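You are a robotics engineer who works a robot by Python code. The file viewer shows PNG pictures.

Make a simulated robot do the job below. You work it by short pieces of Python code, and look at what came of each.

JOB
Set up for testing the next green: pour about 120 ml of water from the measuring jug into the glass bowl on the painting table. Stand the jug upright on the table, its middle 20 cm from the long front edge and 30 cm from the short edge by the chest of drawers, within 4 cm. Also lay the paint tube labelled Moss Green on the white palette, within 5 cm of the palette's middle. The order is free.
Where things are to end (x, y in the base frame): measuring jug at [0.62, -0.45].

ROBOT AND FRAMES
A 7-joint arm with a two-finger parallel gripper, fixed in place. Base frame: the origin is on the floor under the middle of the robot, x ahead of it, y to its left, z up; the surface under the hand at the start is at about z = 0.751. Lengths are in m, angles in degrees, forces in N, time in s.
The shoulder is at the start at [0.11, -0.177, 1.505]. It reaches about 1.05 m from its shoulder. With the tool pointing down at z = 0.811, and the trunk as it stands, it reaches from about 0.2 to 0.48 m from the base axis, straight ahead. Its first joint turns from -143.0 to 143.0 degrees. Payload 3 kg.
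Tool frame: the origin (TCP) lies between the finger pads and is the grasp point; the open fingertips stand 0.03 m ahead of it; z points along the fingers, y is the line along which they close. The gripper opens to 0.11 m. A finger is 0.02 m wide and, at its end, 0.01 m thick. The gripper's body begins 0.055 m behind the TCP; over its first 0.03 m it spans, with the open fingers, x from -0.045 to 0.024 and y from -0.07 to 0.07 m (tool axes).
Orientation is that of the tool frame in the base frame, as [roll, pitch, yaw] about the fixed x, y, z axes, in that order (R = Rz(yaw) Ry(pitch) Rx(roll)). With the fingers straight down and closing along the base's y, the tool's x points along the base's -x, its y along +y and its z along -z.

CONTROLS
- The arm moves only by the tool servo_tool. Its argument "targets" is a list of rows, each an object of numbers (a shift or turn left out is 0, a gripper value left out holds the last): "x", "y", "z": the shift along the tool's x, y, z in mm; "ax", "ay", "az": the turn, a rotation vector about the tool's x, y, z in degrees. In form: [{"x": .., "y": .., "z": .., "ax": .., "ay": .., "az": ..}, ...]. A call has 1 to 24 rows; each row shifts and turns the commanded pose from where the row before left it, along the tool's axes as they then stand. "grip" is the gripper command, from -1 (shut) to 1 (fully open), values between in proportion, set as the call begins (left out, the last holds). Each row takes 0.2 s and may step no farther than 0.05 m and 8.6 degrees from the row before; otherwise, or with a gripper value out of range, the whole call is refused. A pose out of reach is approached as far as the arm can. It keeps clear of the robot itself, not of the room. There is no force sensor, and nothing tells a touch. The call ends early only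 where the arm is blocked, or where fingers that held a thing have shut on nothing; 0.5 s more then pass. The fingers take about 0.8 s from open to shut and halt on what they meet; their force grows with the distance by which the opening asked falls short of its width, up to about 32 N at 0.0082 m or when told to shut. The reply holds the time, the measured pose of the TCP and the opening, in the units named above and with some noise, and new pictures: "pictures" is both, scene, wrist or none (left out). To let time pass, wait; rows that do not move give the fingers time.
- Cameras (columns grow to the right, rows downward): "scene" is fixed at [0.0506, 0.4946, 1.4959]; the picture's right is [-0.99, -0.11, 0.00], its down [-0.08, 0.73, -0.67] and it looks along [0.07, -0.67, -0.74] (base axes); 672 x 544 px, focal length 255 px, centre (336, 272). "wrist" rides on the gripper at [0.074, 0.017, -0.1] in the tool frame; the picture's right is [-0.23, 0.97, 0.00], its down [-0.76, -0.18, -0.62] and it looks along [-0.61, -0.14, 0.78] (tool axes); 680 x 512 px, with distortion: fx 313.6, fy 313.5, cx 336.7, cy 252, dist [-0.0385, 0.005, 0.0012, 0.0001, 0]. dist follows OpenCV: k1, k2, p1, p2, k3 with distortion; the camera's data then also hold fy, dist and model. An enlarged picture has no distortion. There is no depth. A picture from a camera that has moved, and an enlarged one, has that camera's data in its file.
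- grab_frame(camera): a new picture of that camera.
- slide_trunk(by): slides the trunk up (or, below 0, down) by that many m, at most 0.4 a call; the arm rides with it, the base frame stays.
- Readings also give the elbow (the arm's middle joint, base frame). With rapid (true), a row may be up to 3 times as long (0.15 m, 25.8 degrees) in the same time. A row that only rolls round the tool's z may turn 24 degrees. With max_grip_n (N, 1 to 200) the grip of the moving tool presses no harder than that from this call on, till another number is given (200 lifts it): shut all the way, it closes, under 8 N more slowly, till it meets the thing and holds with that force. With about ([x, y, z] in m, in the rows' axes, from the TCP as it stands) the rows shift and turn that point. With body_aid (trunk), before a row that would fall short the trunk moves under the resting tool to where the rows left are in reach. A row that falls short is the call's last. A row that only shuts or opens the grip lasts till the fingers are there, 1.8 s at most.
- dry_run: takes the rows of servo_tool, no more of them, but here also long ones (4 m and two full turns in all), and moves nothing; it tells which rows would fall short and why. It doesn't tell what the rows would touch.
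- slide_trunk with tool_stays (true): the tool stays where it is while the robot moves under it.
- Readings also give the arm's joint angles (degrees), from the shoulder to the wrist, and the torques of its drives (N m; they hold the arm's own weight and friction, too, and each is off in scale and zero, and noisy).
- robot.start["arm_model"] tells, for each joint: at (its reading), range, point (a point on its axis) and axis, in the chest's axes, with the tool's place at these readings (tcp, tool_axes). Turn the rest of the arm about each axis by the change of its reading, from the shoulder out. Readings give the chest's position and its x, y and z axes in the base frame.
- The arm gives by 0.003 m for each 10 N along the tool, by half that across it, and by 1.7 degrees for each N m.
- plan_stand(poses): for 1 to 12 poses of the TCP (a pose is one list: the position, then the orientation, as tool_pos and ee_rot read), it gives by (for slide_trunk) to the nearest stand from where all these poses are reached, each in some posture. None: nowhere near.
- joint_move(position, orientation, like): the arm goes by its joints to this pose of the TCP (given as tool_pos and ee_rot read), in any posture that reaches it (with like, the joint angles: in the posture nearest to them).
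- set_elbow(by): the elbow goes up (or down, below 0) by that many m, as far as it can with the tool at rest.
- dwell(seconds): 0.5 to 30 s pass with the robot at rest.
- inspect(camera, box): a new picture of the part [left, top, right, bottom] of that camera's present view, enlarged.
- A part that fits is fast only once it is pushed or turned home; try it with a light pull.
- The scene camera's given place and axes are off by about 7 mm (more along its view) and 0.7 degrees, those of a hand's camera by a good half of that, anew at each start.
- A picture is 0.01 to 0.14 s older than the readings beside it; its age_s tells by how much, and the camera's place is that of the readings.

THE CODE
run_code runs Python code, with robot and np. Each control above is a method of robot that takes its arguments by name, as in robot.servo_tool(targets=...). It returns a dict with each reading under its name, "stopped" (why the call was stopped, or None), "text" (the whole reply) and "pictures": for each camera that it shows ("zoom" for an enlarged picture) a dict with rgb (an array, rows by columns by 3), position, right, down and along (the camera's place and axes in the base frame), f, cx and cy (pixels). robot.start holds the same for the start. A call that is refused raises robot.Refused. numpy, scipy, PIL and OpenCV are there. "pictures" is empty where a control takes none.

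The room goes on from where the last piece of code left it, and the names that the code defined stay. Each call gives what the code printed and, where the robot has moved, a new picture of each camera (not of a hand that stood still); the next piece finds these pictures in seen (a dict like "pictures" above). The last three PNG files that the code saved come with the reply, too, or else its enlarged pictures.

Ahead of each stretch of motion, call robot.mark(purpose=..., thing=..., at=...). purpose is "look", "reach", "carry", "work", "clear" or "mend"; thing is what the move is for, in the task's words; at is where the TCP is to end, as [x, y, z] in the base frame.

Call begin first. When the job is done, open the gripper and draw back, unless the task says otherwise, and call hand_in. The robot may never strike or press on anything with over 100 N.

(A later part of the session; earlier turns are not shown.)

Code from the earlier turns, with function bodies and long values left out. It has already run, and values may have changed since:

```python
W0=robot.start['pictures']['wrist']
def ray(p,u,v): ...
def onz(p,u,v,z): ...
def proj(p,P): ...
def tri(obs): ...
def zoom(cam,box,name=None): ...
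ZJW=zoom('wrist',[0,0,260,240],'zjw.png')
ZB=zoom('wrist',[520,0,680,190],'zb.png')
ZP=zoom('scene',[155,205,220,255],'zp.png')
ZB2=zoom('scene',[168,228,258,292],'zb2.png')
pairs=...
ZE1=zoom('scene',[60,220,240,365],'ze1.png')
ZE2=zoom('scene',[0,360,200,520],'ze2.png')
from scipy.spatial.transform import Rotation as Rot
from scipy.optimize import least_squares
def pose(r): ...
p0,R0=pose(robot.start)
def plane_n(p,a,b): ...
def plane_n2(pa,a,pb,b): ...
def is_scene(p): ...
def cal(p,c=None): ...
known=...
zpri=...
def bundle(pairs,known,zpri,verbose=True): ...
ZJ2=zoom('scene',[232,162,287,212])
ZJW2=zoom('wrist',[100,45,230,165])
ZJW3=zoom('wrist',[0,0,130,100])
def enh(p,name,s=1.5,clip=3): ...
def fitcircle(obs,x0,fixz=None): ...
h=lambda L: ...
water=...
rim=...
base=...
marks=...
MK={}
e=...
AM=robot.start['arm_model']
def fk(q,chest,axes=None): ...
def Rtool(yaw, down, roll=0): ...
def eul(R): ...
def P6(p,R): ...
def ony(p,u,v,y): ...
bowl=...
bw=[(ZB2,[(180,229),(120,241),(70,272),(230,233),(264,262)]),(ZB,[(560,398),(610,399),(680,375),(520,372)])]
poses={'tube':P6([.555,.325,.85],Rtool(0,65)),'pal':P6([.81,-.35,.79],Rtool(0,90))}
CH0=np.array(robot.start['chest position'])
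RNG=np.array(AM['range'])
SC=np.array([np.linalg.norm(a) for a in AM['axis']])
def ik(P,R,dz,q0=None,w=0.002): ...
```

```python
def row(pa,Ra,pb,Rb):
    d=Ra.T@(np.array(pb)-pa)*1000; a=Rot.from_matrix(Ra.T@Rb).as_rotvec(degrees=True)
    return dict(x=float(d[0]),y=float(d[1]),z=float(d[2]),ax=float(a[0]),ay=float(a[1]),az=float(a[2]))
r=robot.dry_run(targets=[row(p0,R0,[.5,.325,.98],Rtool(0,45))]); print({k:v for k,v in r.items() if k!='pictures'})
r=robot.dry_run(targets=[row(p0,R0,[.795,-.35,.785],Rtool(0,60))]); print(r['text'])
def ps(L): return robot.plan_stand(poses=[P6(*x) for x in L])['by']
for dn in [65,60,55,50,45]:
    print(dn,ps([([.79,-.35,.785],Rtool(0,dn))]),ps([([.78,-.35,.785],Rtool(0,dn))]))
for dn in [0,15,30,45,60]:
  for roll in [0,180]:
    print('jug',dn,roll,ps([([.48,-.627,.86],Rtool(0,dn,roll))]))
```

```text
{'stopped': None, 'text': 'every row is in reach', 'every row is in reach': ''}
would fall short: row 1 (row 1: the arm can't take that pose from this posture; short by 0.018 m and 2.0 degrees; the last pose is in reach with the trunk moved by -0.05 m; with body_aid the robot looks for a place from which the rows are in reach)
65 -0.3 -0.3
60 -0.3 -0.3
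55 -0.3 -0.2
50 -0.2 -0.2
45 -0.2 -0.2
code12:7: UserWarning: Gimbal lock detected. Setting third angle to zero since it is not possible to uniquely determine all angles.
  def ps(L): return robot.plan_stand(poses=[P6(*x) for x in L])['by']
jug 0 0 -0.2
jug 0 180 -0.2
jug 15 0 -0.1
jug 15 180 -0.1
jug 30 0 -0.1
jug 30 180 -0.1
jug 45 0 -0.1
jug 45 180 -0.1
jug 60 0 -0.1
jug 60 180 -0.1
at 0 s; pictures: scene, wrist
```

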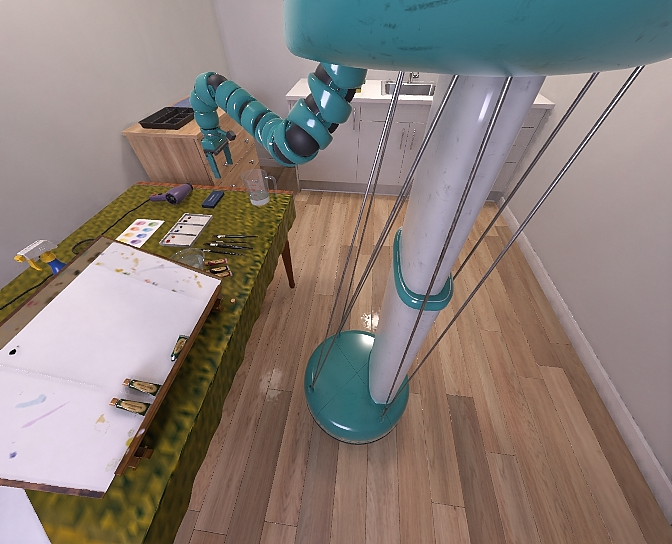

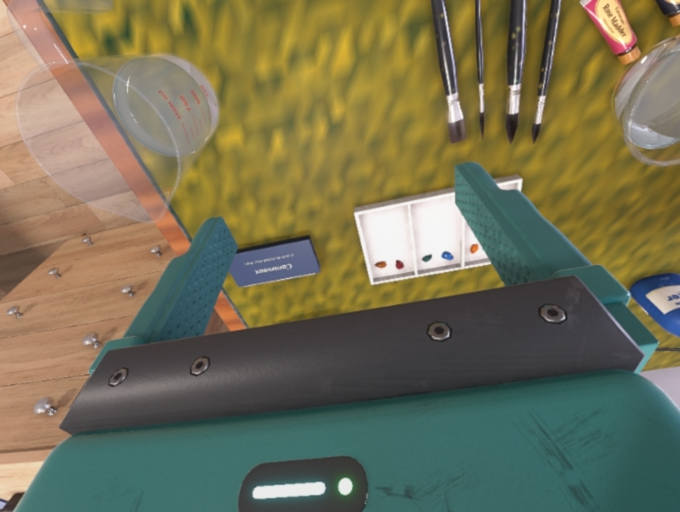

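```python
from scipy.interpolate import CubicSpline, PchipInterpolator
from scipy.spatial.transform import RotationSpline
import warnings; warnings.filterwarnings('ignore')
CUR=[p0.copy(),R0.copy()]; LOG=[robot.start]
def ease(n,a=.3,b=.3):
    t=(np.arange(2000)+.5)/2000; v=np.ones_like(t)
    if a>0: v*=np.sin(np.clip(t/a,0,1)*np.pi/2)
    if b>0: v*=np.sin(np.clip((1-t)/b,0,1)*np.pi/2)
    s=np.concatenate([[0],np.cumsum(v)]); s/=s[-1]
    return np.interp(np.arange(1,n+1)/n,np.linspace(0,1,2001),s)
def path(wps,n,start=None,a=.3,b=.3):
    W=[tuple(CUR if start is None else start)]+[(np.array(p,float),R) for p,R in wps]
    L=[0]
    for (pa,Ra),(pb,Rb) in zip(W,W[1:]):
        L.append(L[-1]+np.hypot(np.linalg.norm(pb-pa),.25*Rot.from_matrix(Ra.T@Rb).magnitude()))
    L=np.array(L)/L[-1]
    ps_=PchipInterpolator(L,np.array([w[0] for w in W]))
    rv=PchipInterpolator(L,np.array([Rot.from_matrix(w[1]@W[0][1].T).as_rotvec() for w in W]))
    return [(ps_(s),Rot.from_rotvec(rv(s)).as_matrix()@W[0][1]) for s in ease(n,a,b)]
def rows(P,start=None):
    Q=[tuple(CUR if start is None else start)]+P
    return [row(*a,*b) for a,b in zip(Q,Q[1:])]
def stat(rs): return round(max(np.linalg.norm([r['x'],r['y'],r['z']]) for r in rs),1),round(max(np.linalg.norm([r['ax'],r['ay'],r['az']]) for r in rs),1)
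def report(r):
    LOG.append(r); p,R=pose(r)
    print('t',r['time_s'],'stopped',r['stopped'],'pos',p,'err mm',(p-CUR[0])*1000,'rot err',Rot.from_matrix(R@CUR[1].T).as_rotvec(degrees=True),'gap',r['finger_gap'])
    print(' q',r['joint angles'],'tq',r['joint torques'],'elbow',r['elbow'],'chest',r['chest position'])
def go(P,**kw):
    r=robot.servo_tool(targets=rows(P),**kw)
    CUR[0],CUR[1]=P[-1][0].copy(),P[-1][1].copy()
    report(r)
    if r['stopped'] or 'short' in r['text']: print(r['text'])
    return r
def dry(P,start=None):
    rs=rows(P,start); print(stat(rs),robot.dry_run(targets=rs)['text'])
A=(np.array([.55,-.13,1.03]),Rtool(0,68))
dry(path([A],12))
for z in [1.03,.98,.93]:
    dry([A,(np.array([.46,.33,z]),Rtool(0,38))])
dry([A,(np.array([.46,.33,.95]),Rtool(0,38)),(np.array([.545,.33,.86]),Rtool(0,38))])
```

```text
(np.float64(34.7), np.float64(2.3)) would fall short: row 2 (row 2: joint 3, 6 at its end (1 is at the shoulder); short by 0.022 m and 1.0 degrees; another posture of the arm reaches the last pose; with body_aid the robot looks for a place from which the rows are in reach)
(np.float64(468.7), np.float64(30.0)) would fall short: row 1, 2 (row 1: joint 3, 6 at its end (1 is at the shoulder); short by 0.315 m and 21.0 degrees; another posture of the arm reaches the last pose; with body_aid the robot looks for a place from which the rows are in reach)
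(np.float64(471.4), np.float64(30.0)) would fall short: row 1, 2 (row 1: joint 3, 6 at its end (1 is at the shoulder); short by 0.315 m and 21.0 degrees; another posture of the arm reaches the last pose; with body_aid the robot looks for a place from which the rows are in reach)
(np.float64(479.3), np.float64(30.0)) would fall short: row 1, 2 (row 1: joint 3, 6 at its end (1 is at the shoulder); short by 0.315 m and 21.0 degrees; another posture of the arm reaches the last pose; with body_aid the robot looks for a place from which the rows are in reach)
(np.float64(475.5), np.float64(30.0)) would fall short: row 1, 2 (row 1: joint 3, 6 at its end (1 is at the shoulder); short by 0.315 m and 21.0 degrees; another posture of the arm reaches the last pose; with body_aid the robot looks for a place from which the rows are in reach)
at 0 s; pictures: scene, wrist
```

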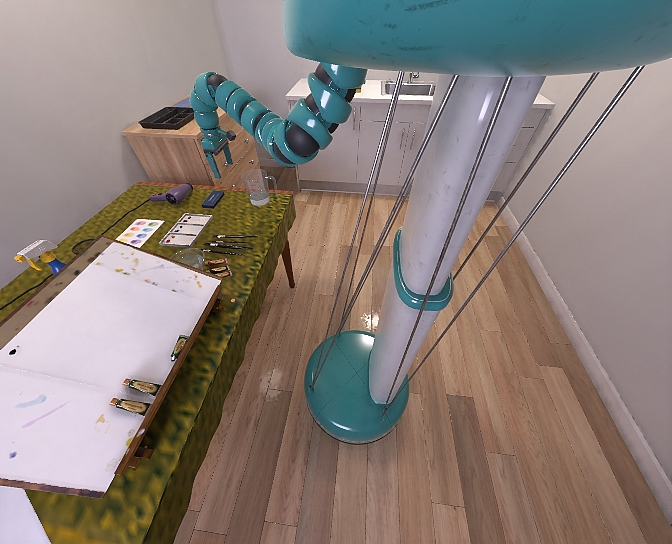

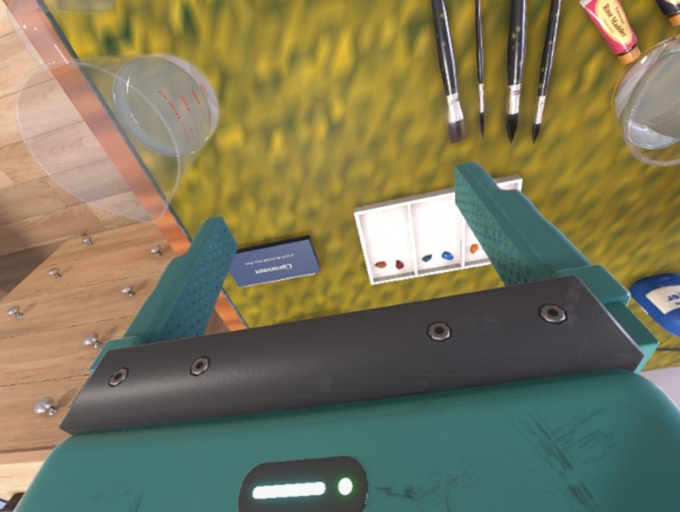

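```python
def rx(a): c,s=np.cos(a),np.sin(a); return np.array([[1,0,0],[0,c,-s],[0,s,c]])
def ry(a): c,s=np.cos(a),np.sin(a); return np.array([[c,0,s],[0,1,0],[-s,0,c]])
def rz(a): c,s=np.cos(a),np.sin(a); return np.array([[c,-s,0],[s,c,0],[0,0,1]])
SH=np.array([0.1101,-0.1776,1.5053]); RT=np.eye(3)
def fk(q,dz=0,axes=False):
    q=np.radians(q); p=SH+[0,0,dz]; R=rz(-q[0]); pts=[p]; ax=[-R[:,2]]
    def step(d):
        nonlocal p
        p=p-d*R[:,2]; pts.append(p)
    step(.085); ax.append(-R[:,1]); M=ry(-q[1])
    for k in range(3): R=R@M; step(.065)
    ax.append(-R[:,0]); M=rx(-q[2])
    for k in range(2): R=R@M; step(.065)
    ax.append(-R[:,1]); M=ry(-q[3])
    for k in range(4): R=R@M; step(.065)
    ax.append(-R[:,2]); R=R@rz(-q[4]); step(.06)
    ax.append(-R[:,1]); M=ry(-q[5])
    for k in range(3): R=R@M; step(.065 if k<2 else .06)
    ax.append(-R[:,2]); R=R@rz(-q[6]); step(.135)
    if axes: return ax
    return p,R@RT,np.array(pts)
print(np.array(fk(AM['at'],axes=True))); print(np.array(AM['axis'])/SC[:,None])
p,R,pts=fk(AM['at']); print(p,p0); print(R.T@R0)
```

```text
[[-0.     -0.     -1.    ]
 [ 0.2505 -0.9681 -0.    ]
 [-0.6896 -0.1785 -0.7019]
 [-0.5737 -0.457   0.6798]
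 [ 0.8191 -0.3243  0.4732]
 [-0.3688 -0.9295  0.0012]
 [ 0.0012 -0.0018 -1.    ]]
[[ 0.0018 -0.0022 -1.    ]
 [ 0.2506 -0.9681  0.0025]
 [-0.6882 -0.18   -0.7028]
 [-0.5748 -0.4556  0.6797]
 [ 0.8183 -0.3235  0.4752]
 [-0.3689 -0.9295  0.0023]
 [ 0.0029 -0.0037 -1.    ]]
[ 0.6129 -0.4483  1.0333] [ 0.614  -0.4497  1.0303]
[[-1.      0.     -0.0012]
 [ 0.      1.      0.0018]
 [ 0.0012  0.0018 -1.    ]]
at 0 s; pictures: none, as the robot has not moved
```

```python
RT=np.diag([-1.,1,-1])
from scipy.optimize import minimize
def perr(q,P,R,dz):
    p,r,_=fk(q,dz); E=r@R.T
    return np.concatenate([p-P,0.2*Rot.from_matrix(E).as_rotvec()])
def ikm(P,R,dz,q0):
    # maximise the smallest margin (deg of total bend)
    x0=np.append(np.array(q0)*SC/100,0)
    cons=[{'type':'eq','fun':lambda x:perr(x[:7]*100/SC,P,R,dz)*5},
          {'type':'ineq','fun':lambda x:np.concatenate([x[:7]-RNG[:,0]*SC/100-x[7],RNG[:,1]*SC/100-x[:7]-x[7]])}]
    s=minimize(lambda x:-x[7]+.002*np.sum((x-x0)[:7]**2),x0,constraints=cons,method='SLSQP',options={'maxiter':60})
    q=s.x[:7]*100/SC; e=np.linalg.norm(perr(q,P,R,dz))
    return q,(s.x[7]*100 if e<1e-3 else -99)
def ik(P,R,dz,q0,w=0.003):
    q0=np.clip(np.array(q0,float),RNG[:,0]+.01,RNG[:,1]-.01)
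    s=least_squares(lambda q:np.concatenate([perr(q,P,R,dz),w*np.radians(q-q0)*SC]),q0,bounds=(RNG[:,0],RNG[:,1]),max_nfev=40)
    return s.x,np.linalg.norm(s.fun[:6])
Q0=np.array(AM['at'])
def pourpose(S,yaw,tilt,dn,g=np.array([-.163,0,-.02])):
    Rj=rz(np.radians(yaw))@ry(np.radians(tilt)); return np.array(S)+Rj@g,Rj@Rtool(0,dn)
keys={'A':A,'pretube':(np.array([.46,.33,.93]),Rtool(0,38)),'tube':(np.array([.545,.33,.86]),Rtool(0,38)),'pal':(np.array([.795,-.35,.785]),Rtool(0,63)),
'prejug':(np.array([.42,-.627,.89]),Rtool(0,10)),'jug':(np.array([.485,-.627,.875]),Rtool(0,10)),
'pour0':pourpose([.67,-.14,.93],35,0,10),'pour50':pourpose([.67,-.13,.89],35,50,10),'pour82':pourpose([.67,-.13,.85],35,82,10),
'place':(np.array([.527,-.45,.875]),Rtool(0,10))}
import time;t=time.time()
for k,(P,R) in keys.items():
    for dz in [0,-.1,-.2]:
        q,m=ikm(P,R,dz,Q0); print(k,dz,round(m),q.round(0))
print(time.time()-t)
```

```text
A 0 3 [ -3.   7.  35.  36.  76. -36.  55.]
A -0.1 0 [ -0.  13.  36.  37.  96. -38.  62.]
A -0.2 -5 [ -4.  19.  39.  35. 111. -41.  63.]
pretube 0 -99 [-253.  -23.  181.    2.  478.  -19.  108.]
pretube -0.1 -302 [-186.  -30.   46.    6. -233.  -27.  474.]
pretube -0.2 -32 [-173.  -15.   51.   -1.   84.  -32.   82.]
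tube 0 -73 [-214.  -19.   18.    1.   99.  -21.  107.]
tube -0.1 -48 [-189.  -19.   34.    1.   94.  -25.   97.]
tube -0.2 23 [-96.  13.  25.  17. -11. -31.  65.]
pal 0 -99 [ 16.  21.   0.  -1.  13. -11. -29.]
pal -0.1 52 [  2.  17.  10.  10.  21. -22. -20.]
pal -0.2 35 [ -7.  17.  19.  14.  31. -27. -15.]
prejug 0 -36 [ -31.   -5.   27.   -4.  200.  -28. -117.]
prejug -0.1 43 [ 66.   6.  15.  18. 106. -25. -83.]
prejug -0.2 42 [ 71.   7.  15.  23. 103. -25. -64.]
jug 0 31 [-59. -14.  20.   1.  60.  21.  51.]
jug -0.1 48 [ 60.   7.  12.  17. 101. -23. -86.]
jug -0.2 47 [ 64.   7.  13.  22.  96. -23. -65.]
pour0 0 52 [ 31.  -2.  10.  24. 100. -22. -89.]
pour0 -0.1 33 [ 31.  -3.  20.  29. 108. -18. -69.]
pour0 -0.2 15 [ 38.  -1.  29.  33. 116. -15. -49.]
pour50 0 18 [ 12.   5.  27.  33.  75. -31.  -7.]
pour50 -0.1 12 [ 16.  10.  30.  34.  92. -33.   3.]
pour50 -0.2 9 [ 16.  15.  32.  33. 106. -36.  11.]
pour82 0 -2 [-39.  11.  37.  19.  65. -40. -14.]
pour82 -0.1 -14 [-44.  14.  43.  18.  69. -44. -16.]
pour82 -0.2 -23 [-63.  22.  47.  13.  36. -47. -38.]
place 0 12 [-57. -20.  30.  18. 116.  18.  -9.]
place -0.1 44 [ 46.  -2.  14.  26.  95. -14. -67.]
place -0.2 26 [ 49.  -1.  23.  31.  92. -13. -40.]
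0.7534911632537842
at 0 s; pictures: none, as the robot has not moved
```

```python
rng=np.random.default_rng(0)
def best(P,R,dz,n=12):
    out=[]
    for i in range(n):
        q,m=ikm(np.array(P,float),R,dz,RNG[:,0]+(RNG[:,1]-RNG[:,0])*rng.uniform(.15,.85,7))
        if m>0 and not any(np.abs(q-o[1]).max()<4 for o in out): out.append((round(m),q.round(0)))
    return sorted(out,key=lambda o:-o[0])
for k in ['pretube','tube']:
    for dz in [-.1,-.15,-.2,-.25]:
        print(k,dz,[(m,list(q.astype(int).tolist())) for m,q in best(*keys[k],dz) if q[5]<0])
ZT=zoom('scene',[105,362,175,422],'zt.png')
for z in [.80,.82,.84]:
    print(z,onz(cal(ZE1),609,216,z),onz(cal(ZE2),346,468,z),onz(cal(ZE2),533,104,z))
A=(np.array([.68,-.17,1.0]),Rtool(10,82))
for q in [ikm(*A,0,Q0)]: print(q)
dry(path([A],10))
B1=(np.array([.64,.1,1.03]),Rtool(8,62)); B=(np.array([.47,.33,1.09]),Rtool(0,38))
dry(path([A,B1,B],24))
```

```text
pretube -0.1 [(32, [-54, 11, -20, 19, -81, -28, 56])]
pretube -0.15 [(28, [-54, 12, -22, 20, -84, -30, 50]), (7, [-108, 10, 33, 20, 4, -37, 75])]
pretube -0.2 [(2, [-109, 11, 35, 20, 6, -38, 71])]
pretube -0.25 [(21, [-53, 15, -26, 21, -90, -32, 41])]
tube -0.1 [(42, [-47, 13, -15, 14, -69, -25, 66]), (11, [94, -13, -14, -14, 153, -27, 71])]
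tube -0.15 [(38, [-46, 13, -17, 16, -71, -26, 59]), (10, [-106, 34, 31, -12, -92, -13, 115])]
tube -0.2 [(34, [-45, 14, -19, 17, -74, -28, 52]), (23, [-96, 13, 25, 17, -11, -31, 65])]
tube -0.25 [(30, [-44, 15, -21, 18, -76, -29, 47]), (17, [-97, 14, 27, 18, -8, -33, 61])]
0.8 [ 0.5224 -0.0594  0.8   ] [0.521  0.5356 0.8   ] [0.5299 0.3269 0.8   ]
0.82 [ 0.5087 -0.0434  0.82  ] [0.5074 0.5342 0.82  ] [0.516  0.3316 0.82  ]
0.84 [ 0.495  -0.0275  0.84  ] [0.4938 0.5329 0.84  ] [0.5021 0.3363 0.84  ]
(array([-31.2159,  11.3915,  32.6112,  19.3247,  57.2186, -36.7408,
         7.6373]), np.float64(6.777749063985023))
(np.float64(37.0), np.float64(1.6)) every row is in reach
(np.float64(46.9), np.float64(3.8)) every row is in reach
at 0 s; pictures: scene, wrist, zt.png
```

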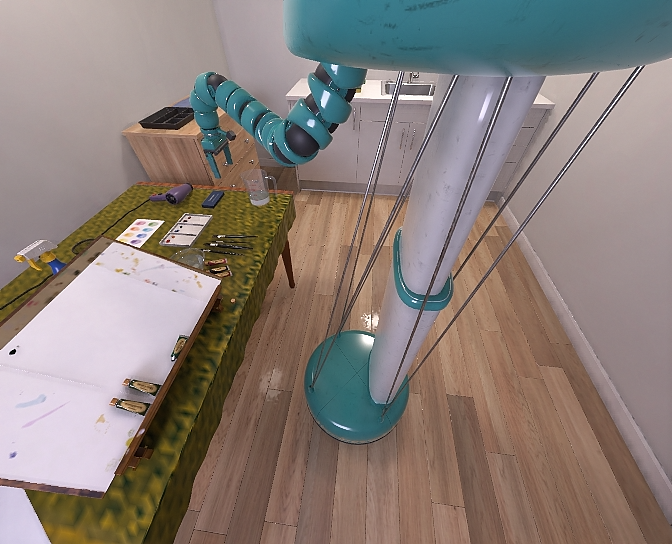

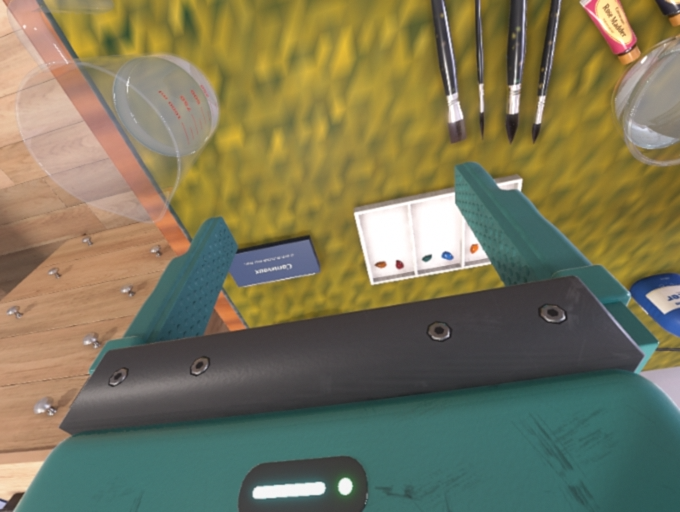

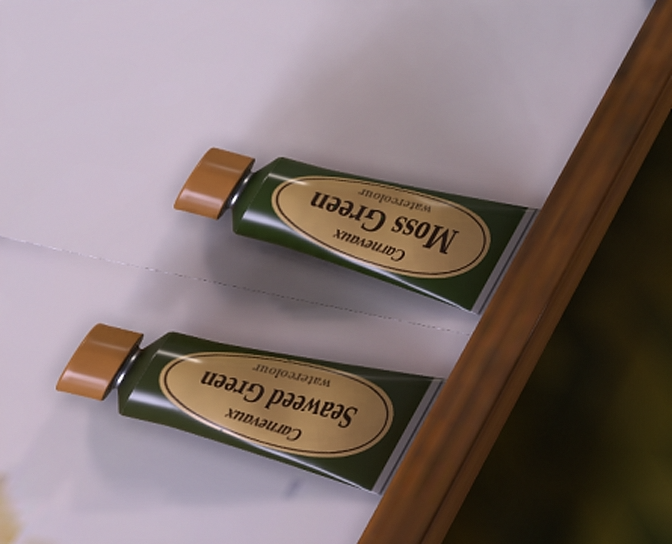

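```python
dry([A,B1,(np.array([.50,.33,.97]),Rtool(0,38)),(np.array([.545,.33,.86]),Rtool(0,38))])
robot.mark(purpose='reach',thing='paint tube labelled Moss Green',at=[.545,.33,.86])
r=go(path([A],10),pictures='wrist')
WA=r['pictures']['wrist']
```

```text
(np.float64(289.0), np.float64(25.3)) every row is in reach
t 3.0 stopped None pos [ 0.6771 -0.167   1.0023] err mm [-2.9  3.   2.3] rot err [-0.0346  0.197  -0.1   ] gap 0.1102
 q [-26.7, 11.6, 29.9, 20.9, 54.7, -37.9, 9.5] tq [0.25, 13.31, 5.45, 1.29, 0.01, 0.26, 0.01] elbow [0.444, -0.2451, 1.1838] chest [0.003, -0.0029, 1.4195]
at 3 s; pictures: scene, wrist
```

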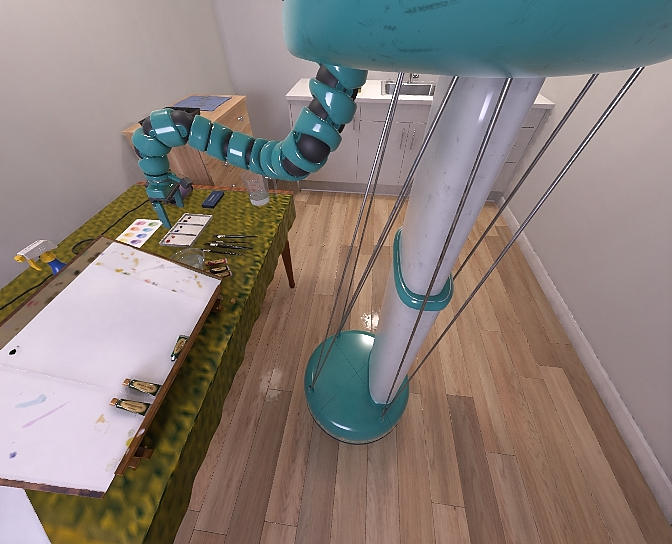

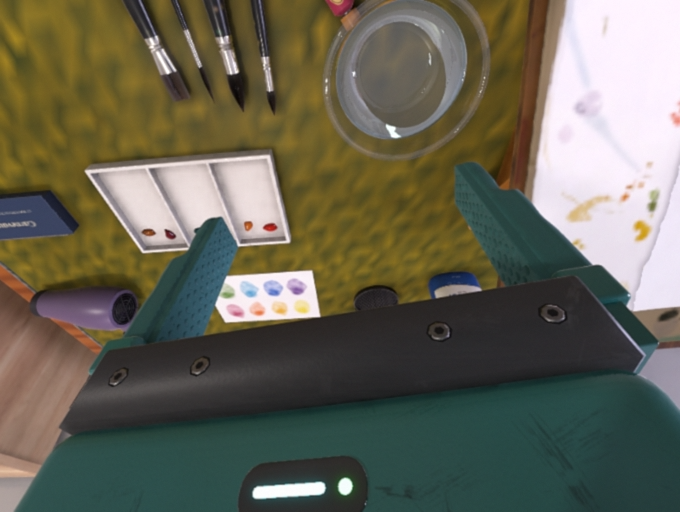

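```python
r=robot.grab_frame(camera='wrist'); print(r['text']); WA=r['pictures']['wrist']
ZA1=zoom('wrist',[300,0,520,170],'a.png')
ZA2=zoom('wrist',[480,60,680,260],'b.png')
ZA3=zoom('wrist',[70,70,310,260],'c.png')
```

```text
taken
at 3 s; pictures: a.png, b.png, c.png
```

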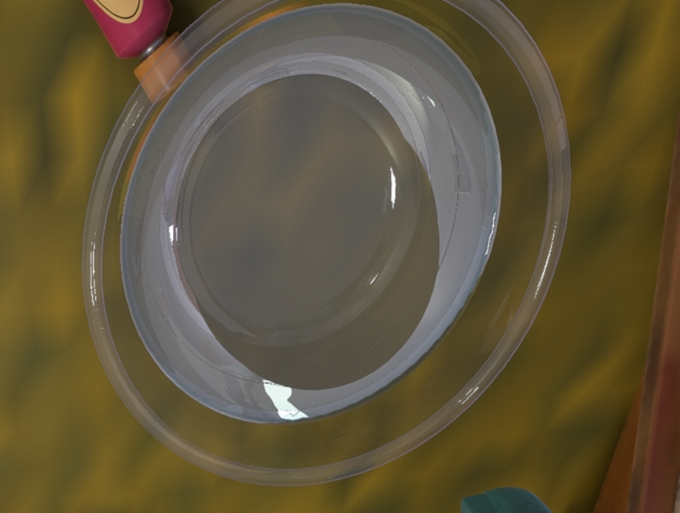

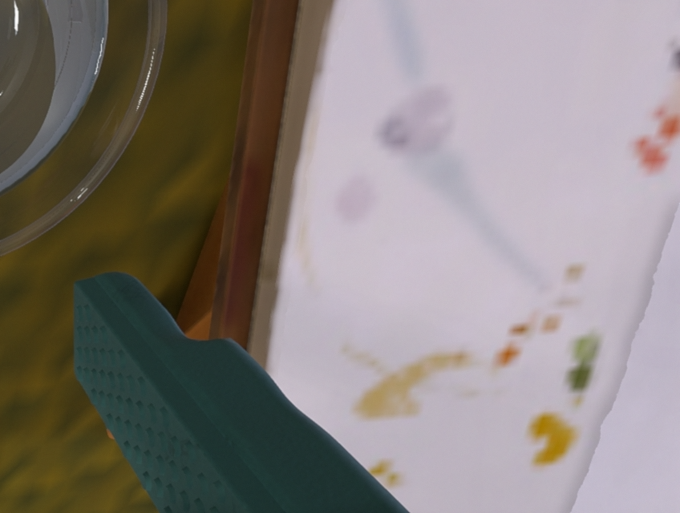

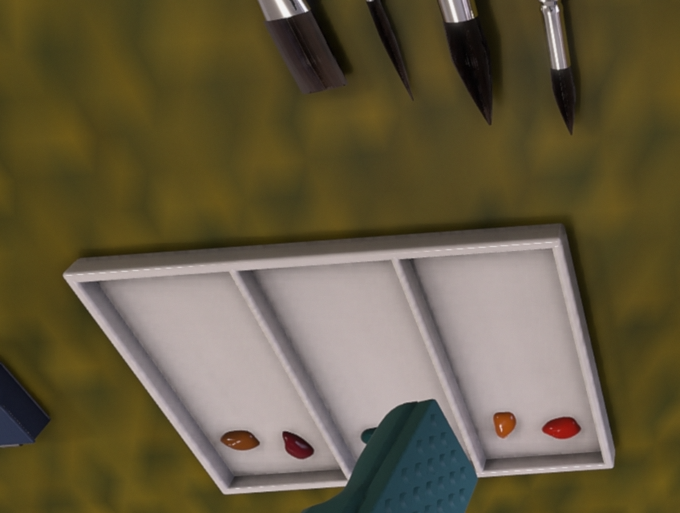

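```python
ZS1=zoom('scene',[100,232,185,296],'d.png')
ZS2=zoom('scene',[165,240,212,278],'e.png')
ZG2=zoom('scene',[135,175,200,235],'f.png')
```

```text
at 3 s; pictures: d.png, e.png, f.png
```

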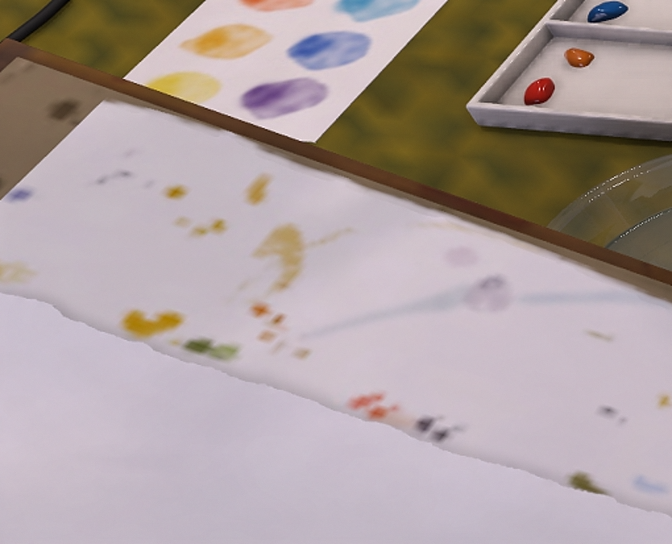

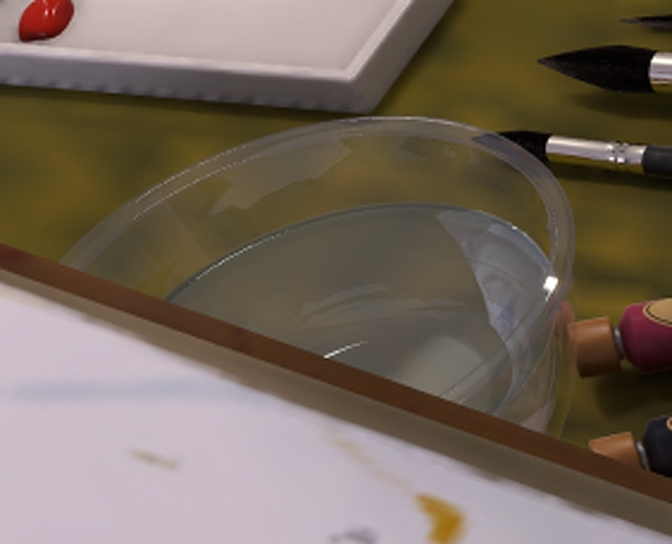

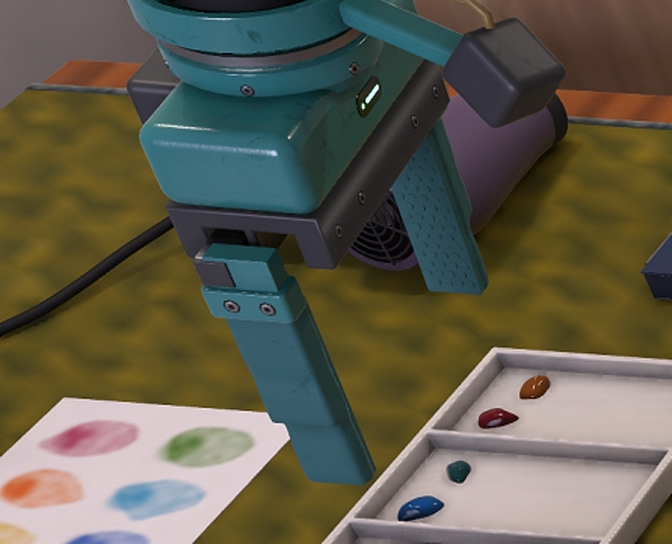

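```python
pairs={k:list(v) for k,v in pairs.items()}
for k,o in {'brown':(ZA3,240,440),'dred':(ZA3,297,446),'orange':(ZA3,504,424),'pal_far_x+':(ZA3,224,494),'pal_far_x-':(ZA3,63,276),'pal_near_x-':(ZA3,567,238),'brush3tip':(ZA3,490,125),'brush2tip':(ZA3,413,100)}.items(): pairs[k].append(o)
pairs['red']=[(ZP,137,386),(ZA3,561,428)]
pairs['pal_near_x+']=[(ZP,42,407),(ZA3,614,468)]
pairs['b_orange']=[(ZS1,261,311),(ZA2,507,354)]
pairs['b_tan']=[(ZS1,302,353),(ZA2,574,272)]
pairs['b_lil']=[(ZS1,461,256),(ZA2,355,198)]
pairs['b_grn']=[(ZS1,199,346),(ZA2,579,378)]
pairs['b_brn']=[(ZS1,279,320),(ZA2,519,329)]
for k in ['1000a','1000b','250a','250b']:
    a,b=marks[k]; pairs['m'+k]=[(ZJ2,*h([a])[0]),(ZJW2,*h([b])[0])]
p1,R1=pose(LOG[-1])
known+=[(ZG2,431,291,p1+R1@[-.01,-.055,.03]),(ZG2,484,294,p1+R1@[.01,-.055,.03]),(ZG2,307,481,p1+R1@[-.01,.065,.03]),(ZG2,366,486,p1+R1@[.01,.065,.03])]
CAL,PT=bundle(pairs,known,zpri)
for k,v in pairs.items(): print(k,*tri([(cal(o[0]),o[1],o[2]) for o in v]))
bowl=[(ZS2,[(385,117),(300,127),(200,160),(120,205),(62,260),(480,128),(545,168),(575,240),(565,300)]),(ZA1,[(82,260),(95,170),(130,90),(100,370),(170,450),(280,486),(380,467),(480,405),(545,300),(571,160),(545,60)])]
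print('bowl rim out',fitcircle(bowl,[.7,-.15,.81,.07]))
bw=[(ZS2,[(170,300),(230,255),(300,222),(400,204),(480,211),(540,248)]),(ZA1,[(121,250),(140,140),(200,58),(340,3),(430,30),(490,110),(500,200),(470,300),(380,392),(270,423),(180,388),(135,320)]),(ZB,[(560,398),(610,399),(680,375),(520,372)])]
print('bowl water',fitcircle(bw,[.7,-.15,.78,.07]))
n1=plane_n(cal(ZE1),(154,56),(609,216)); n2=plane_n(cal(ZE2),(0,425),(346,468))
d=np.cross(n1,n2); d/=np.linalg.norm(d); print('slope dir',d,np.degrees(np.arcsin(d[2])))
NB=np.array([-d[2],0,d[0]]); offs=[PT[k]@NB for k in PT if k.startswith('b_')]; print(offs); OB=np.mean(offs)
def onb(p,u,v,hh=0):
    o,dd=ray(cal(p),u,v); return o+dd*(OB+hh-o@NB)/(dd@NB)
print('corner',onb(ZE1,609,216),onb(ZE1,154,56))
print('moss cap end',onb(ZT,193,178,.012),'shoulder',onb(ZT,255,195,.012),'crimp',onb(ZT,510,262,.003),onb(ZT,543,208,.003),onb(ZT,480,316,.003))
print('seaweed',onb(ZT,143,374,.012),onb(ZT,443,378,.003))
```

```text
cost 12.354346555773741 174 cal [0.0036 0.002  0.0017] [-0.3398 -0.4921 -0.1673] [ 0.0003 -0.0006 -0.002 ] [0.059  0.0791 0.5679]
brown [ 0.869  -0.4375  0.757 ] [0.0004, 0.0003, 0.0001]
dred [ 0.8752 -0.4092  0.7574] [0.0004, 0.0, 0.0003]
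green [ 0.8725 -0.3655  0.7573] [0.0002, 0.0002]
blue [ 0.8755 -0.3347  0.7578] [0.0002, 0.0002]
orange [ 0.8701 -0.294   0.7579] [0.0002, 0.0001, 0.0002]
pal_far_x+ [ 0.9002 -0.459   0.7651] [0.0002, 0.0003, 0.0003]
pal_far_x- [ 0.7614 -0.4589  0.7644] [0.0001, 0.0007, 0.0006]
pal_near_x- [ 0.7609 -0.2389  0.7652] [0.0021, 0.001, 0.0025]
brush3tip [ 0.7133 -0.2573  0.7619] [0.0001, 0.0001, 0.0002]
brush2tip [ 0.7046 -0.2872  0.7534] [0.0008, 0.0006, 0.0005]
jug spout [ 0.6467 -0.6197  0.8964] [0.0004, 0.0004]
jug 1000 left [ 0.5975 -0.5713  0.8719] [0.0, 0.0]
jug 1000 r [ 0.5794 -0.5679  0.872 ] [0.0002, 0.0002]
jug 500 r [ 0.5793 -0.5708  0.8183] [0.0004, 0.0004]
jug 250 txt [ 0.572  -0.5746  0.7864] [0.0001, 0.0001]
jug 500 txt [ 0.5715 -0.5726  0.8164] [0.0001, 0.0001]
jug 750 txt [ 0.5705 -0.5702  0.8454] [0.0003, 0.0003]
rose crimp [ 0.5845 -0.1968  0.751 ] [0.0001, 0.0001]
red [ 0.8759 -0.2645  0.7582] [0.0001, 0.0001]
pal_near_x+ [ 0.8995 -0.2394  0.7666] [0.0006, 0.0006]
b_orange [0.7287 0.0377 0.921 ] [0.0, 0.0]
b_tan [0.7089 0.0497 0.9122] [0.0001, 0.0001]
b_lil [ 0.6877 -0.0145  0.9028] [0.0004, 0.0004]
b_grn [0.7362 0.0602 0.9248] [0.0002, 0.0002]
b_brn [0.7222 0.0391 0.9181] [0.0001, 0.0001]
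m1000a [ 0.5974 -0.5718  0.8717] [0.0, 0.0]
m1000b [ 0.5798 -0.5681  0.8718] [0.0, 0.0]
m250a [ 0.596  -0.5771  0.7865] [0.0001, 0.0001]
m250b [ 0.5799 -0.5736  0.7868] [0.0003, 0.0003]
bowl rim out (array([ 0.6812, -0.1043,  0.8192,  0.0687]), np.float64(0.0018786010695440447))
bowl water (array([ 0.6803, -0.1041,  0.7988,  0.0562]), np.float64(0.002578761843781592))
slope dir [0.903  0.0025 0.4297] 25.44915597911092
[np.float64(0.518436496476877), np.float64(0.5189648320380097), np.float64(0.5195211269354925), np.float64(0.5186960167777498), np.float64(0.5186386179934493)]
corner [ 0.5101 -0.0418  0.8174] [ 0.8523 -0.0409  0.9802]
moss cap end [0.5797 0.3389 0.8638] shoulder [0.5658 0.3394 0.8572] crimp [0.5128 0.3395 0.822 ] [0.5121 0.3249 0.8216] [0.5129 0.3536 0.822 ]
seaweed [0.5657 0.3836 0.8571] [0.5135 0.3693 0.8223]
at 3 s; pictures: none, as the robot has not moved
```

```python
def sync(r=None):
    p,R=pose(LOG[-1] if r is None else r); CUR[0],CUR[1]=p,R
sync()
DB=np.array([NB[2],0,-NB[0]])
crimp=np.array([.511,.3393,0]); crimp[2]=(OB-crimp[0]*NB[0])/NB[2]
def tubegrasp(dn,s=.047,clear=.0025,y=None):
    R=Rtool(0,dn); lean=np.arccos(-R[:,2]@NB)
    tip=crimp+DB*s+NB*(clear+.01*np.sin(lean))
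    return tip-.03*R[:,2],R
for dn in [42,47,52]:
    G,RG=tubegrasp(dn); pre=G-.06*RG[:,2]+[0,0,.01]
    print(dn,G,pre)
    P=path([(np.array([.625,.09,1.0]),Rtool(8,64)),(pre,RG)],16)
    dry(P+path([(G,RG)],5,start=P[-1]))
    print('min tip clearance',min((p+.03*R[:,2])@NB-OB for p,R in P))
    for dz in [0,-.05,-.1,-.15]:
        print(dz,[(round(m),q.round(0).tolist()) for q,m in [ikm(G,RG,dz,[-90,13,20,15,-10,-30,65]),ikm(np.array([.805,-.349,.79]),Rtool(0,dn+25.4),dz,Q0)]])
```

```text
42 [0.5284 0.3393 0.8638] [0.4838 0.3393 0.9139]
(np.float64(45.6), np.float64(3.5)) every row is in reach
min tip clearance 0.06684138354877922
0 [(53, [-83.0, 16.0, 10.0, 7.0, -36.0, -21.0, 83.0]), (-99, [13.0, 22.0, 0.0, -0.0, 6.0, -13.0, -15.0])]
-0.05 [(42, [-89.0, 14.0, 15.0, 11.0, -24.0, -25.0, 75.0]), (-99, [16.0, 23.0, 0.0, -0.0, 9.0, -15.0, -21.0])]
-0.1 [(34, [-94.0, 13.0, 19.0, 14.0, -16.0, -28.0, 71.0]), (52, [9.0, 20.0, 5.0, 7.0, 12.0, -22.0, -19.0])]
-0.15 [(26, [-97.0, 13.0, 23.0, 15.0, -11.0, -30.0, 67.0]), (43, [-5.0, 19.0, 15.0, 9.0, 22.0, -25.0, -20.0])]
47 [0.5306 0.3393 0.8649] [0.4897 0.3393 0.9188]
(np.float64(45.5), np.float64(3.1)) every row is in reach
min tip clearance 0.06683153237374773
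0 [(51, [-82.0, 16.0, 10.0, 8.0, -28.0, -22.0, 77.0]), (-99, [12.0, 22.0, 1.0, 0.0, 4.0, -16.0, -25.0])]
-0.05 [(41, [-89.0, 14.0, 16.0, 11.0, -18.0, -25.0, 71.0]), (-99, [16.0, 23.0, -1.0, 0.0, 5.0, -17.0, -18.0])]
-0.1 [(32, [-93.0, 14.0, 20.0, 13.0, -11.0, -28.0, 68.0]), (-142391989649569, [15.0, 24.0, 0.0, -0.0, 6.0, -19.0, -18.0])]
-0.15 [(25, [-96.0, 14.0, 24.0, 15.0, -5.0, -31.0, 65.0]), (44, [-4.0, 22.0, 13.0, 5.0, 16.0, -24.0, -21.0])]
52 [0.533  0.3393 0.8658] [0.496  0.3393 0.9231]
(np.float64(45.4), np.float64(3.1)) every row is in reach
min tip clearance 0.06682813043038704
0 [(50, [-81.0, 16.0, 11.0, 8.0, -22.0, -22.0, 72.0]), (-99, [10.0, 23.0, -0.0, 0.0, -5.0, -18.0, -22.0])]
-0.05 [(39, [-88.0, 15.0, 16.0, 11.0, -12.0, -26.0, 67.0]), (-99, [12.0, 24.0, 1.0, -0.0, 2.0, -19.0, -12.0])]
-0.1 [(31, [-92.0, 15.0, 21.0, 13.0, -6.0, -29.0, 64.0]), (-99, [14.0, 25.0, 0.0, 0.0, 2.0, -20.0, -16.0])]
-0.15 [(24, [-95.0, 15.0, 24.0, 14.0, -1.0, -31.0, 62.0]), (37, [15.0, 25.0, 0.0, 2.0, 4.0, -24.0, -16.0])]
at 3 s; pictures: scene, wrist
```

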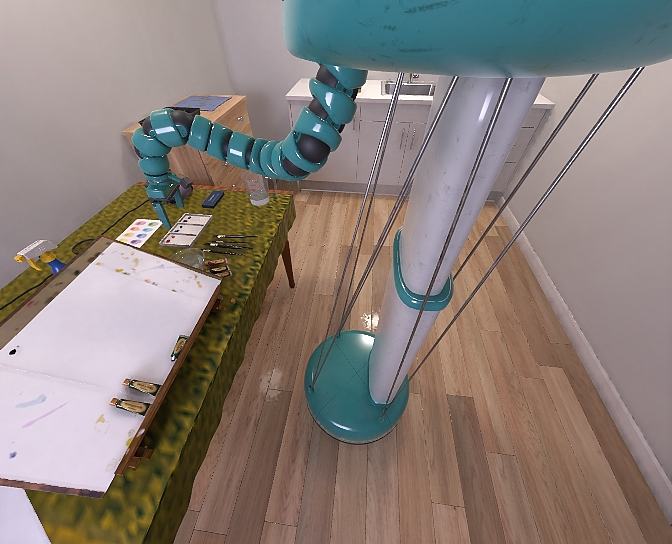

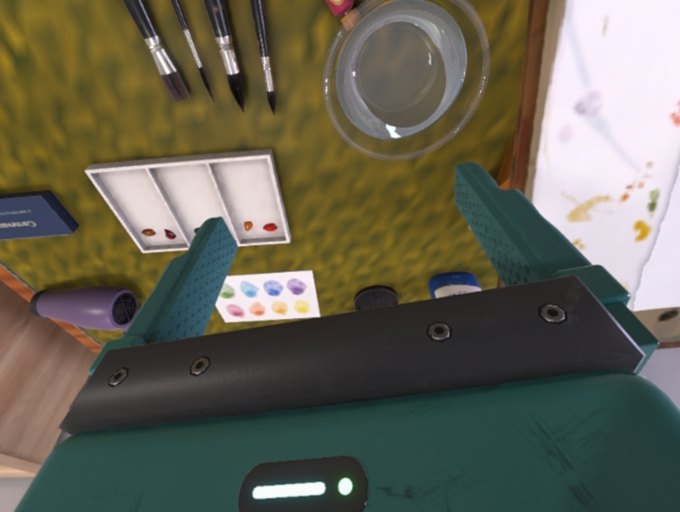

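```python
G,RG=tubegrasp(44); pre=G-.055*RG[:,2]+[0,0,.008]
robot.mark(purpose='reach',thing='paint tube labelled Moss Green',at=G.tolist())
r=go(path([(np.array([.62,.09,.995]),Rtool(8,62)),(pre,RG)],16),grip=-.364)
ZT1=zoom('wrist',[250,50,470,230],'a.png')
ZT2=zoom('scene',[95,330,195,425],'b.png')
```

```text
t 7.2 stopped None pos [0.4936 0.3377 0.9079] err mm [ 3.8873 -1.6    -2.558 ] rot err [0.0694 0.1001 0.1719] gap 0.035
 q [-103.2, 12.2, 21.9, 11.1, -10.9, -26.1, 78.2] tq [-0.09, 13.17, 7.75, 3.13, -1.42, 0.21, 0.04] elbow [0.2354, 0.1386, 1.1004] chest [0.001, 0.0011, 1.4205]
at 7 s; pictures: scene, wrist, a.png, b.png
```

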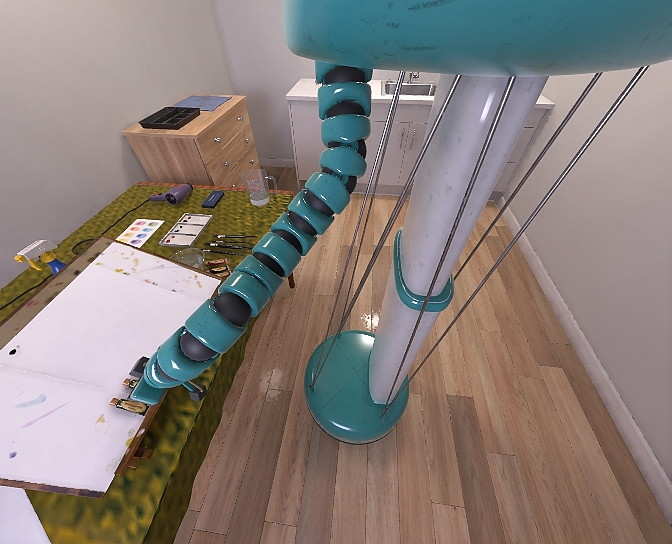

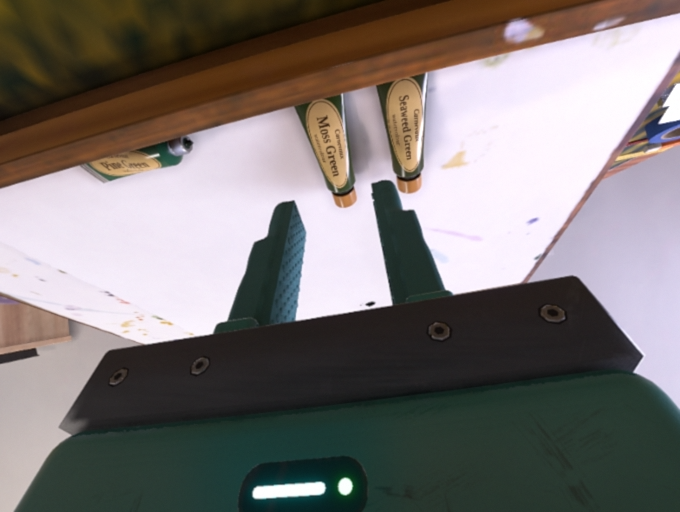

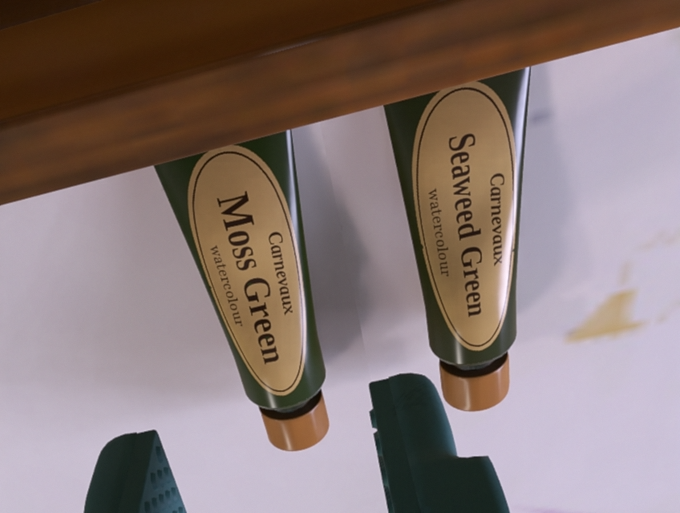

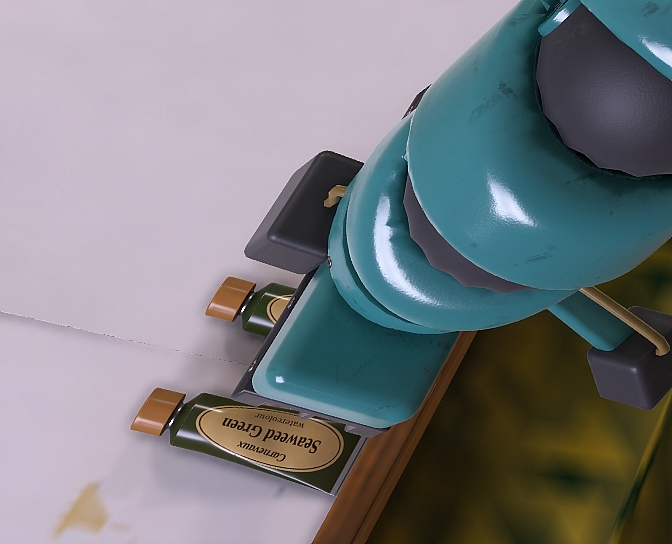

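```python
CUR[0]=pre+np.array([.0029,-.003,-.0023])
M0=np.stack([W0['right'],W0['down'],W0['along']],1)
Wl=r['pictures']['wrist']; pl,Rl=pose(r)
Ml=np.stack([Wl['right'],Wl['down'],Wl['along']],1)
print(R0.T@(W0['position']-p0),Rl.T@(Wl['position']-pl)); print(R0.T@M0,Rl.T@Ml,sep='\n')
CT=(R0.T@(W0['position']-p0)+Rl.T@(Wl['position']-pl))/2; CM=Rot.from_matrix([R0.T@M0,Rl.T@Ml]).mean().as_matrix()
def toolfrom(W):
    M=np.stack([W['right'],W['down'],W['along']],1); R=Rot.from_matrix(M@CM.T).as_matrix(); return W['position']-R@CT,R
print(toolfrom(WA)[0],toolfrom(ZA1)[0],toolfrom(ZA3)[0],toolfrom(ZT1)[0])
for i in range(3): print(toolfrom(robot.grab_frame(camera='wrist')['pictures']['wrist'])[0])
new={'moss_oval_top':[(ZT,271,201),(ZT1,283,396)],'moss_oval_bot':[(ZT,491,256),(ZT1,224,146)],'sea_oval_top':[(ZT,159,380),(ZT1,474,351)],'sea_oval_bot':[(ZT,392,428),(ZT1,467,80)],
 'moss_G':[(ZT,382,220),(ZT1,255,293)],'sea_G':[(ZT,258,392),(ZT1,469,259)]}
for k,v in new.items():
    P,e=tri([(cal(o[0]),o[1],o[2]) for o in v]); print(k,P,e,P@NB-OB,(P-crimp)@DB)
pairs.update(new)
CAL,PT=bundle(pairs,known,zpri)
offs=[PT[k]@NB for k in PT if k.startswith('b_')]; print(offs)
for k,v in new.items():
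    P,e=tri([(cal(o[0]),o[1],o[2]) for o in v]); print(k,P,e,P@NB-OB,(P-crimp)@DB)
P,e=tri([(cal(ZT2),82,510),(cal(ZT1),612,320)]); print('stain',P,e,P@NB-OB)
for u,v,hh in [(247,400,.011),(325,383,.011),(205,280,.008),(305,255,.008),(408,230,.008),(298,440,.011)]:
    P=onb(ZT1,u,v,hh); print(P,(P-crimp)@DB)
```

```text
Traceback (most recent call last):
  File "code23", line 4, in <module>
    Wl=r['pictures']['wrist']; pl,Rl=pose(r)
       ~~~~~~~~~~~~~^^^^^^^^^
KeyError: 'wrist'
at 7 s; pictures: none, as the robot has not moved
```

```python
Wl=LOG[1]['pictures']['wrist']; pl,Rl=pose(LOG[1])
Ml=np.stack([Wl['right'],Wl['down'],Wl['along']],1)
print(R0.T@(W0['position']-p0),Rl.T@(Wl['position']-pl)); print(R0.T@M0,Rl.T@Ml,sep='\n')
CT=(R0.T@(W0['position']-p0)+Rl.T@(Wl['position']-pl))/2; CM=Rot.from_matrix([R0.T@M0,Rl.T@Ml]).mean().as_matrix()
def toolfrom(W):
    M=np.stack([W['right'],W['down'],W['along']],1); R=Rot.from_matrix(M@CM.T).as_matrix(); return W['position']-R@CT,R
print(toolfrom(WA)[0],toolfrom(ZA1)[0],toolfrom(ZA3)[0],toolfrom(ZT1)[0])
for i in range(3): print(toolfrom(robot.grab_frame(camera='wrist')['pictures']['wrist'])[0])
new={'moss_oval_top':[(ZT,271,201),(ZT1,283,396)],'moss_oval_bot':[(ZT,491,256),(ZT1,224,146)],'sea_oval_top':[(ZT,159,380),(ZT1,474,351)],'sea_oval_bot':[(ZT,392,428),(ZT1,467,80)],
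 'moss_G':[(ZT,382,220),(ZT1,255,293)],'sea_G':[(ZT,265,392),(ZT1,469,259)]}
for k,v in new.items():
    P,e=tri([(cal(o[0]),o[1],o[2]) for o in v]); print(k,P,e,P@NB-OB,(P-crimp)@DB)
pairs.update(new)
CAL,PT=bundle(pairs,known,zpri)
offs=[PT[k]@NB for k in PT if k.startswith('b_')]; print(offs)
for k,v in new.items():
    P,e=tri([(cal(o[0]),o[1],o[2]) for o in v]); print(k,P,e,P@NB-OB,(P-crimp)@DB)
P,e=tri([(cal(ZT2),82,510),(cal(ZT1),612,320)]); print('stain',P,e,P@NB-OB)
for u,v,hh in [(247,400,.011),(325,383,.011),(205,280,.008),(305,255,.008),(408,230,.008),(298,440,.011)]:
    P=onb(ZT1,u,v,hh); print(P,(P-crimp)@DB)
```

```text
[ 0.0743  0.0159 -0.099 ] [ 0.0738  0.0157 -0.0987]
[[-0.2268 -0.7616 -0.607 ]
 [ 0.974  -0.1784 -0.1401]
 [-0.0016 -0.6229  0.7823]]
[[-0.2276 -0.7597 -0.6092]
 [ 0.9738 -0.1779 -0.1422]
 [-0.0003 -0.6255  0.7802]]
[ 0.6775 -0.1672  1.0023] [ 0.6775 -0.1672  1.0023] [ 0.6775 -0.1672  1.0023] [0.4913 0.3389 0.9085]
[0.4913 0.3389 0.9085]
[0.4913 0.3389 0.9085]
[0.4913 0.3389 0.9085]
moss_oval_top [0.5556 0.34   0.8638] [0.0019, 0.0019] 0.022374566663474593 0.05999566066630453
moss_oval_bot [0.5137 0.34   0.8295] [0.0004, 0.0004] 0.009406573220894554 0.0075194634126192735
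sea_oval_top [0.5578 0.3832 0.8621] [0.0021, 0.0021] 0.0198801224490458 0.061244936609400655
sea_oval_bot [0.5149 0.3835 0.8287] [0.0002, 0.0002] 0.008203289757563681 0.008263234501148348
moss_G [0.535  0.3388 0.8483] [0.0006, 0.0006] 0.0172118812042511 0.03479810158848953
sea_G [0.5378 0.382  0.8503] [0.0009, 0.0009] 0.017819884813762066 0.03816226142378176
cost 18.936302602216266 198 cal [0.0028 0.0007 0.0035] [-0.3735 -0.4938 -0.1854] [ 0.0005 -0.0006 -0.0018] [0.069  0.0784 0.5609]
[np.float64(0.519029789844334), np.float64(0.5195509049199969), np.float64(0.5201345478178881), np.float64(0.5192703346414151), np.float64(0.5192309727453696)]
moss_oval_top [0.5558 0.3394 0.8639] [0.0011, 0.0011] 0.022382507848335842 0.060236850320776386
moss_oval_bot [0.5139 0.3394 0.8298] [0.0003, 0.0003] 0.009578849936346168 0.007728739794537548
sea_oval_top [0.5574 0.3825 0.8625] [0.0013, 0.0013] 0.020408307516746493 0.061147281595114185
sea_oval_bot [0.5141 0.3828 0.8298] [0.0009, 0.0009] 0.009535652605550782 0.008008446885631891
moss_G [0.5352 0.3382 0.8484] [0.0001, 0.0001] 0.017233543990412548 0.03504897123682459
sea_G [0.5374 0.3813 0.8509] [0.0001, 0.0001] 0.018548354830308145 0.038025011845544854
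stain [0.5846 0.4175 0.8551] [0.0014, 0.0014] 0.0020364042466872734
[0.5708 0.3282 0.8584] 0.071428820228494
[0.5709 0.3475 0.8585] 0.07156866420399666
[0.5405 0.3279 0.8407] 0.03644776272459281
[0.5403 0.3495 0.8406] 0.0363026179664143
[0.5404 0.371  0.8406] 0.036338768810107135
[0.5876 0.3373 0.8664] 0.0900947307590449
at 7 s; pictures: none, as the robot has not moved
```

```python
def now(): return toolfrom(robot.grab_frame(camera='wrist')['pictures']['wrist'])
CUR[0]=now()[0]; crimp[1]=.3386
G,RG=tubegrasp(44,s=.05,clear=.004)
r=go(path([(G,RG)],6,a=.3,b=.6))
print(now()[0],G)
ZT3=zoom('wrist',[240,100,460,290],'a.png')
```

```text
t 8.8 stopped None pos [0.532  0.3369 0.866 ] err mm [ 0.6593 -1.7    -0.8954] rot err [0.0694 0.1001 0.1719] gap 0.035
 q [-96.7, 17.2, 18.1, 3.3, -25.7, -18.5, 82.0] tq [-0.46, 14.94, 5.66, 3.62, -1.15, 0.21, 0.02] elbow [0.2441, 0.175, 1.1138] chest [0.0012, 0.0013, 1.4205]
[0.5295 0.3366 0.8674] [0.5313 0.3386 0.8669]
at 9 s; pictures: scene, wrist, a.png
```

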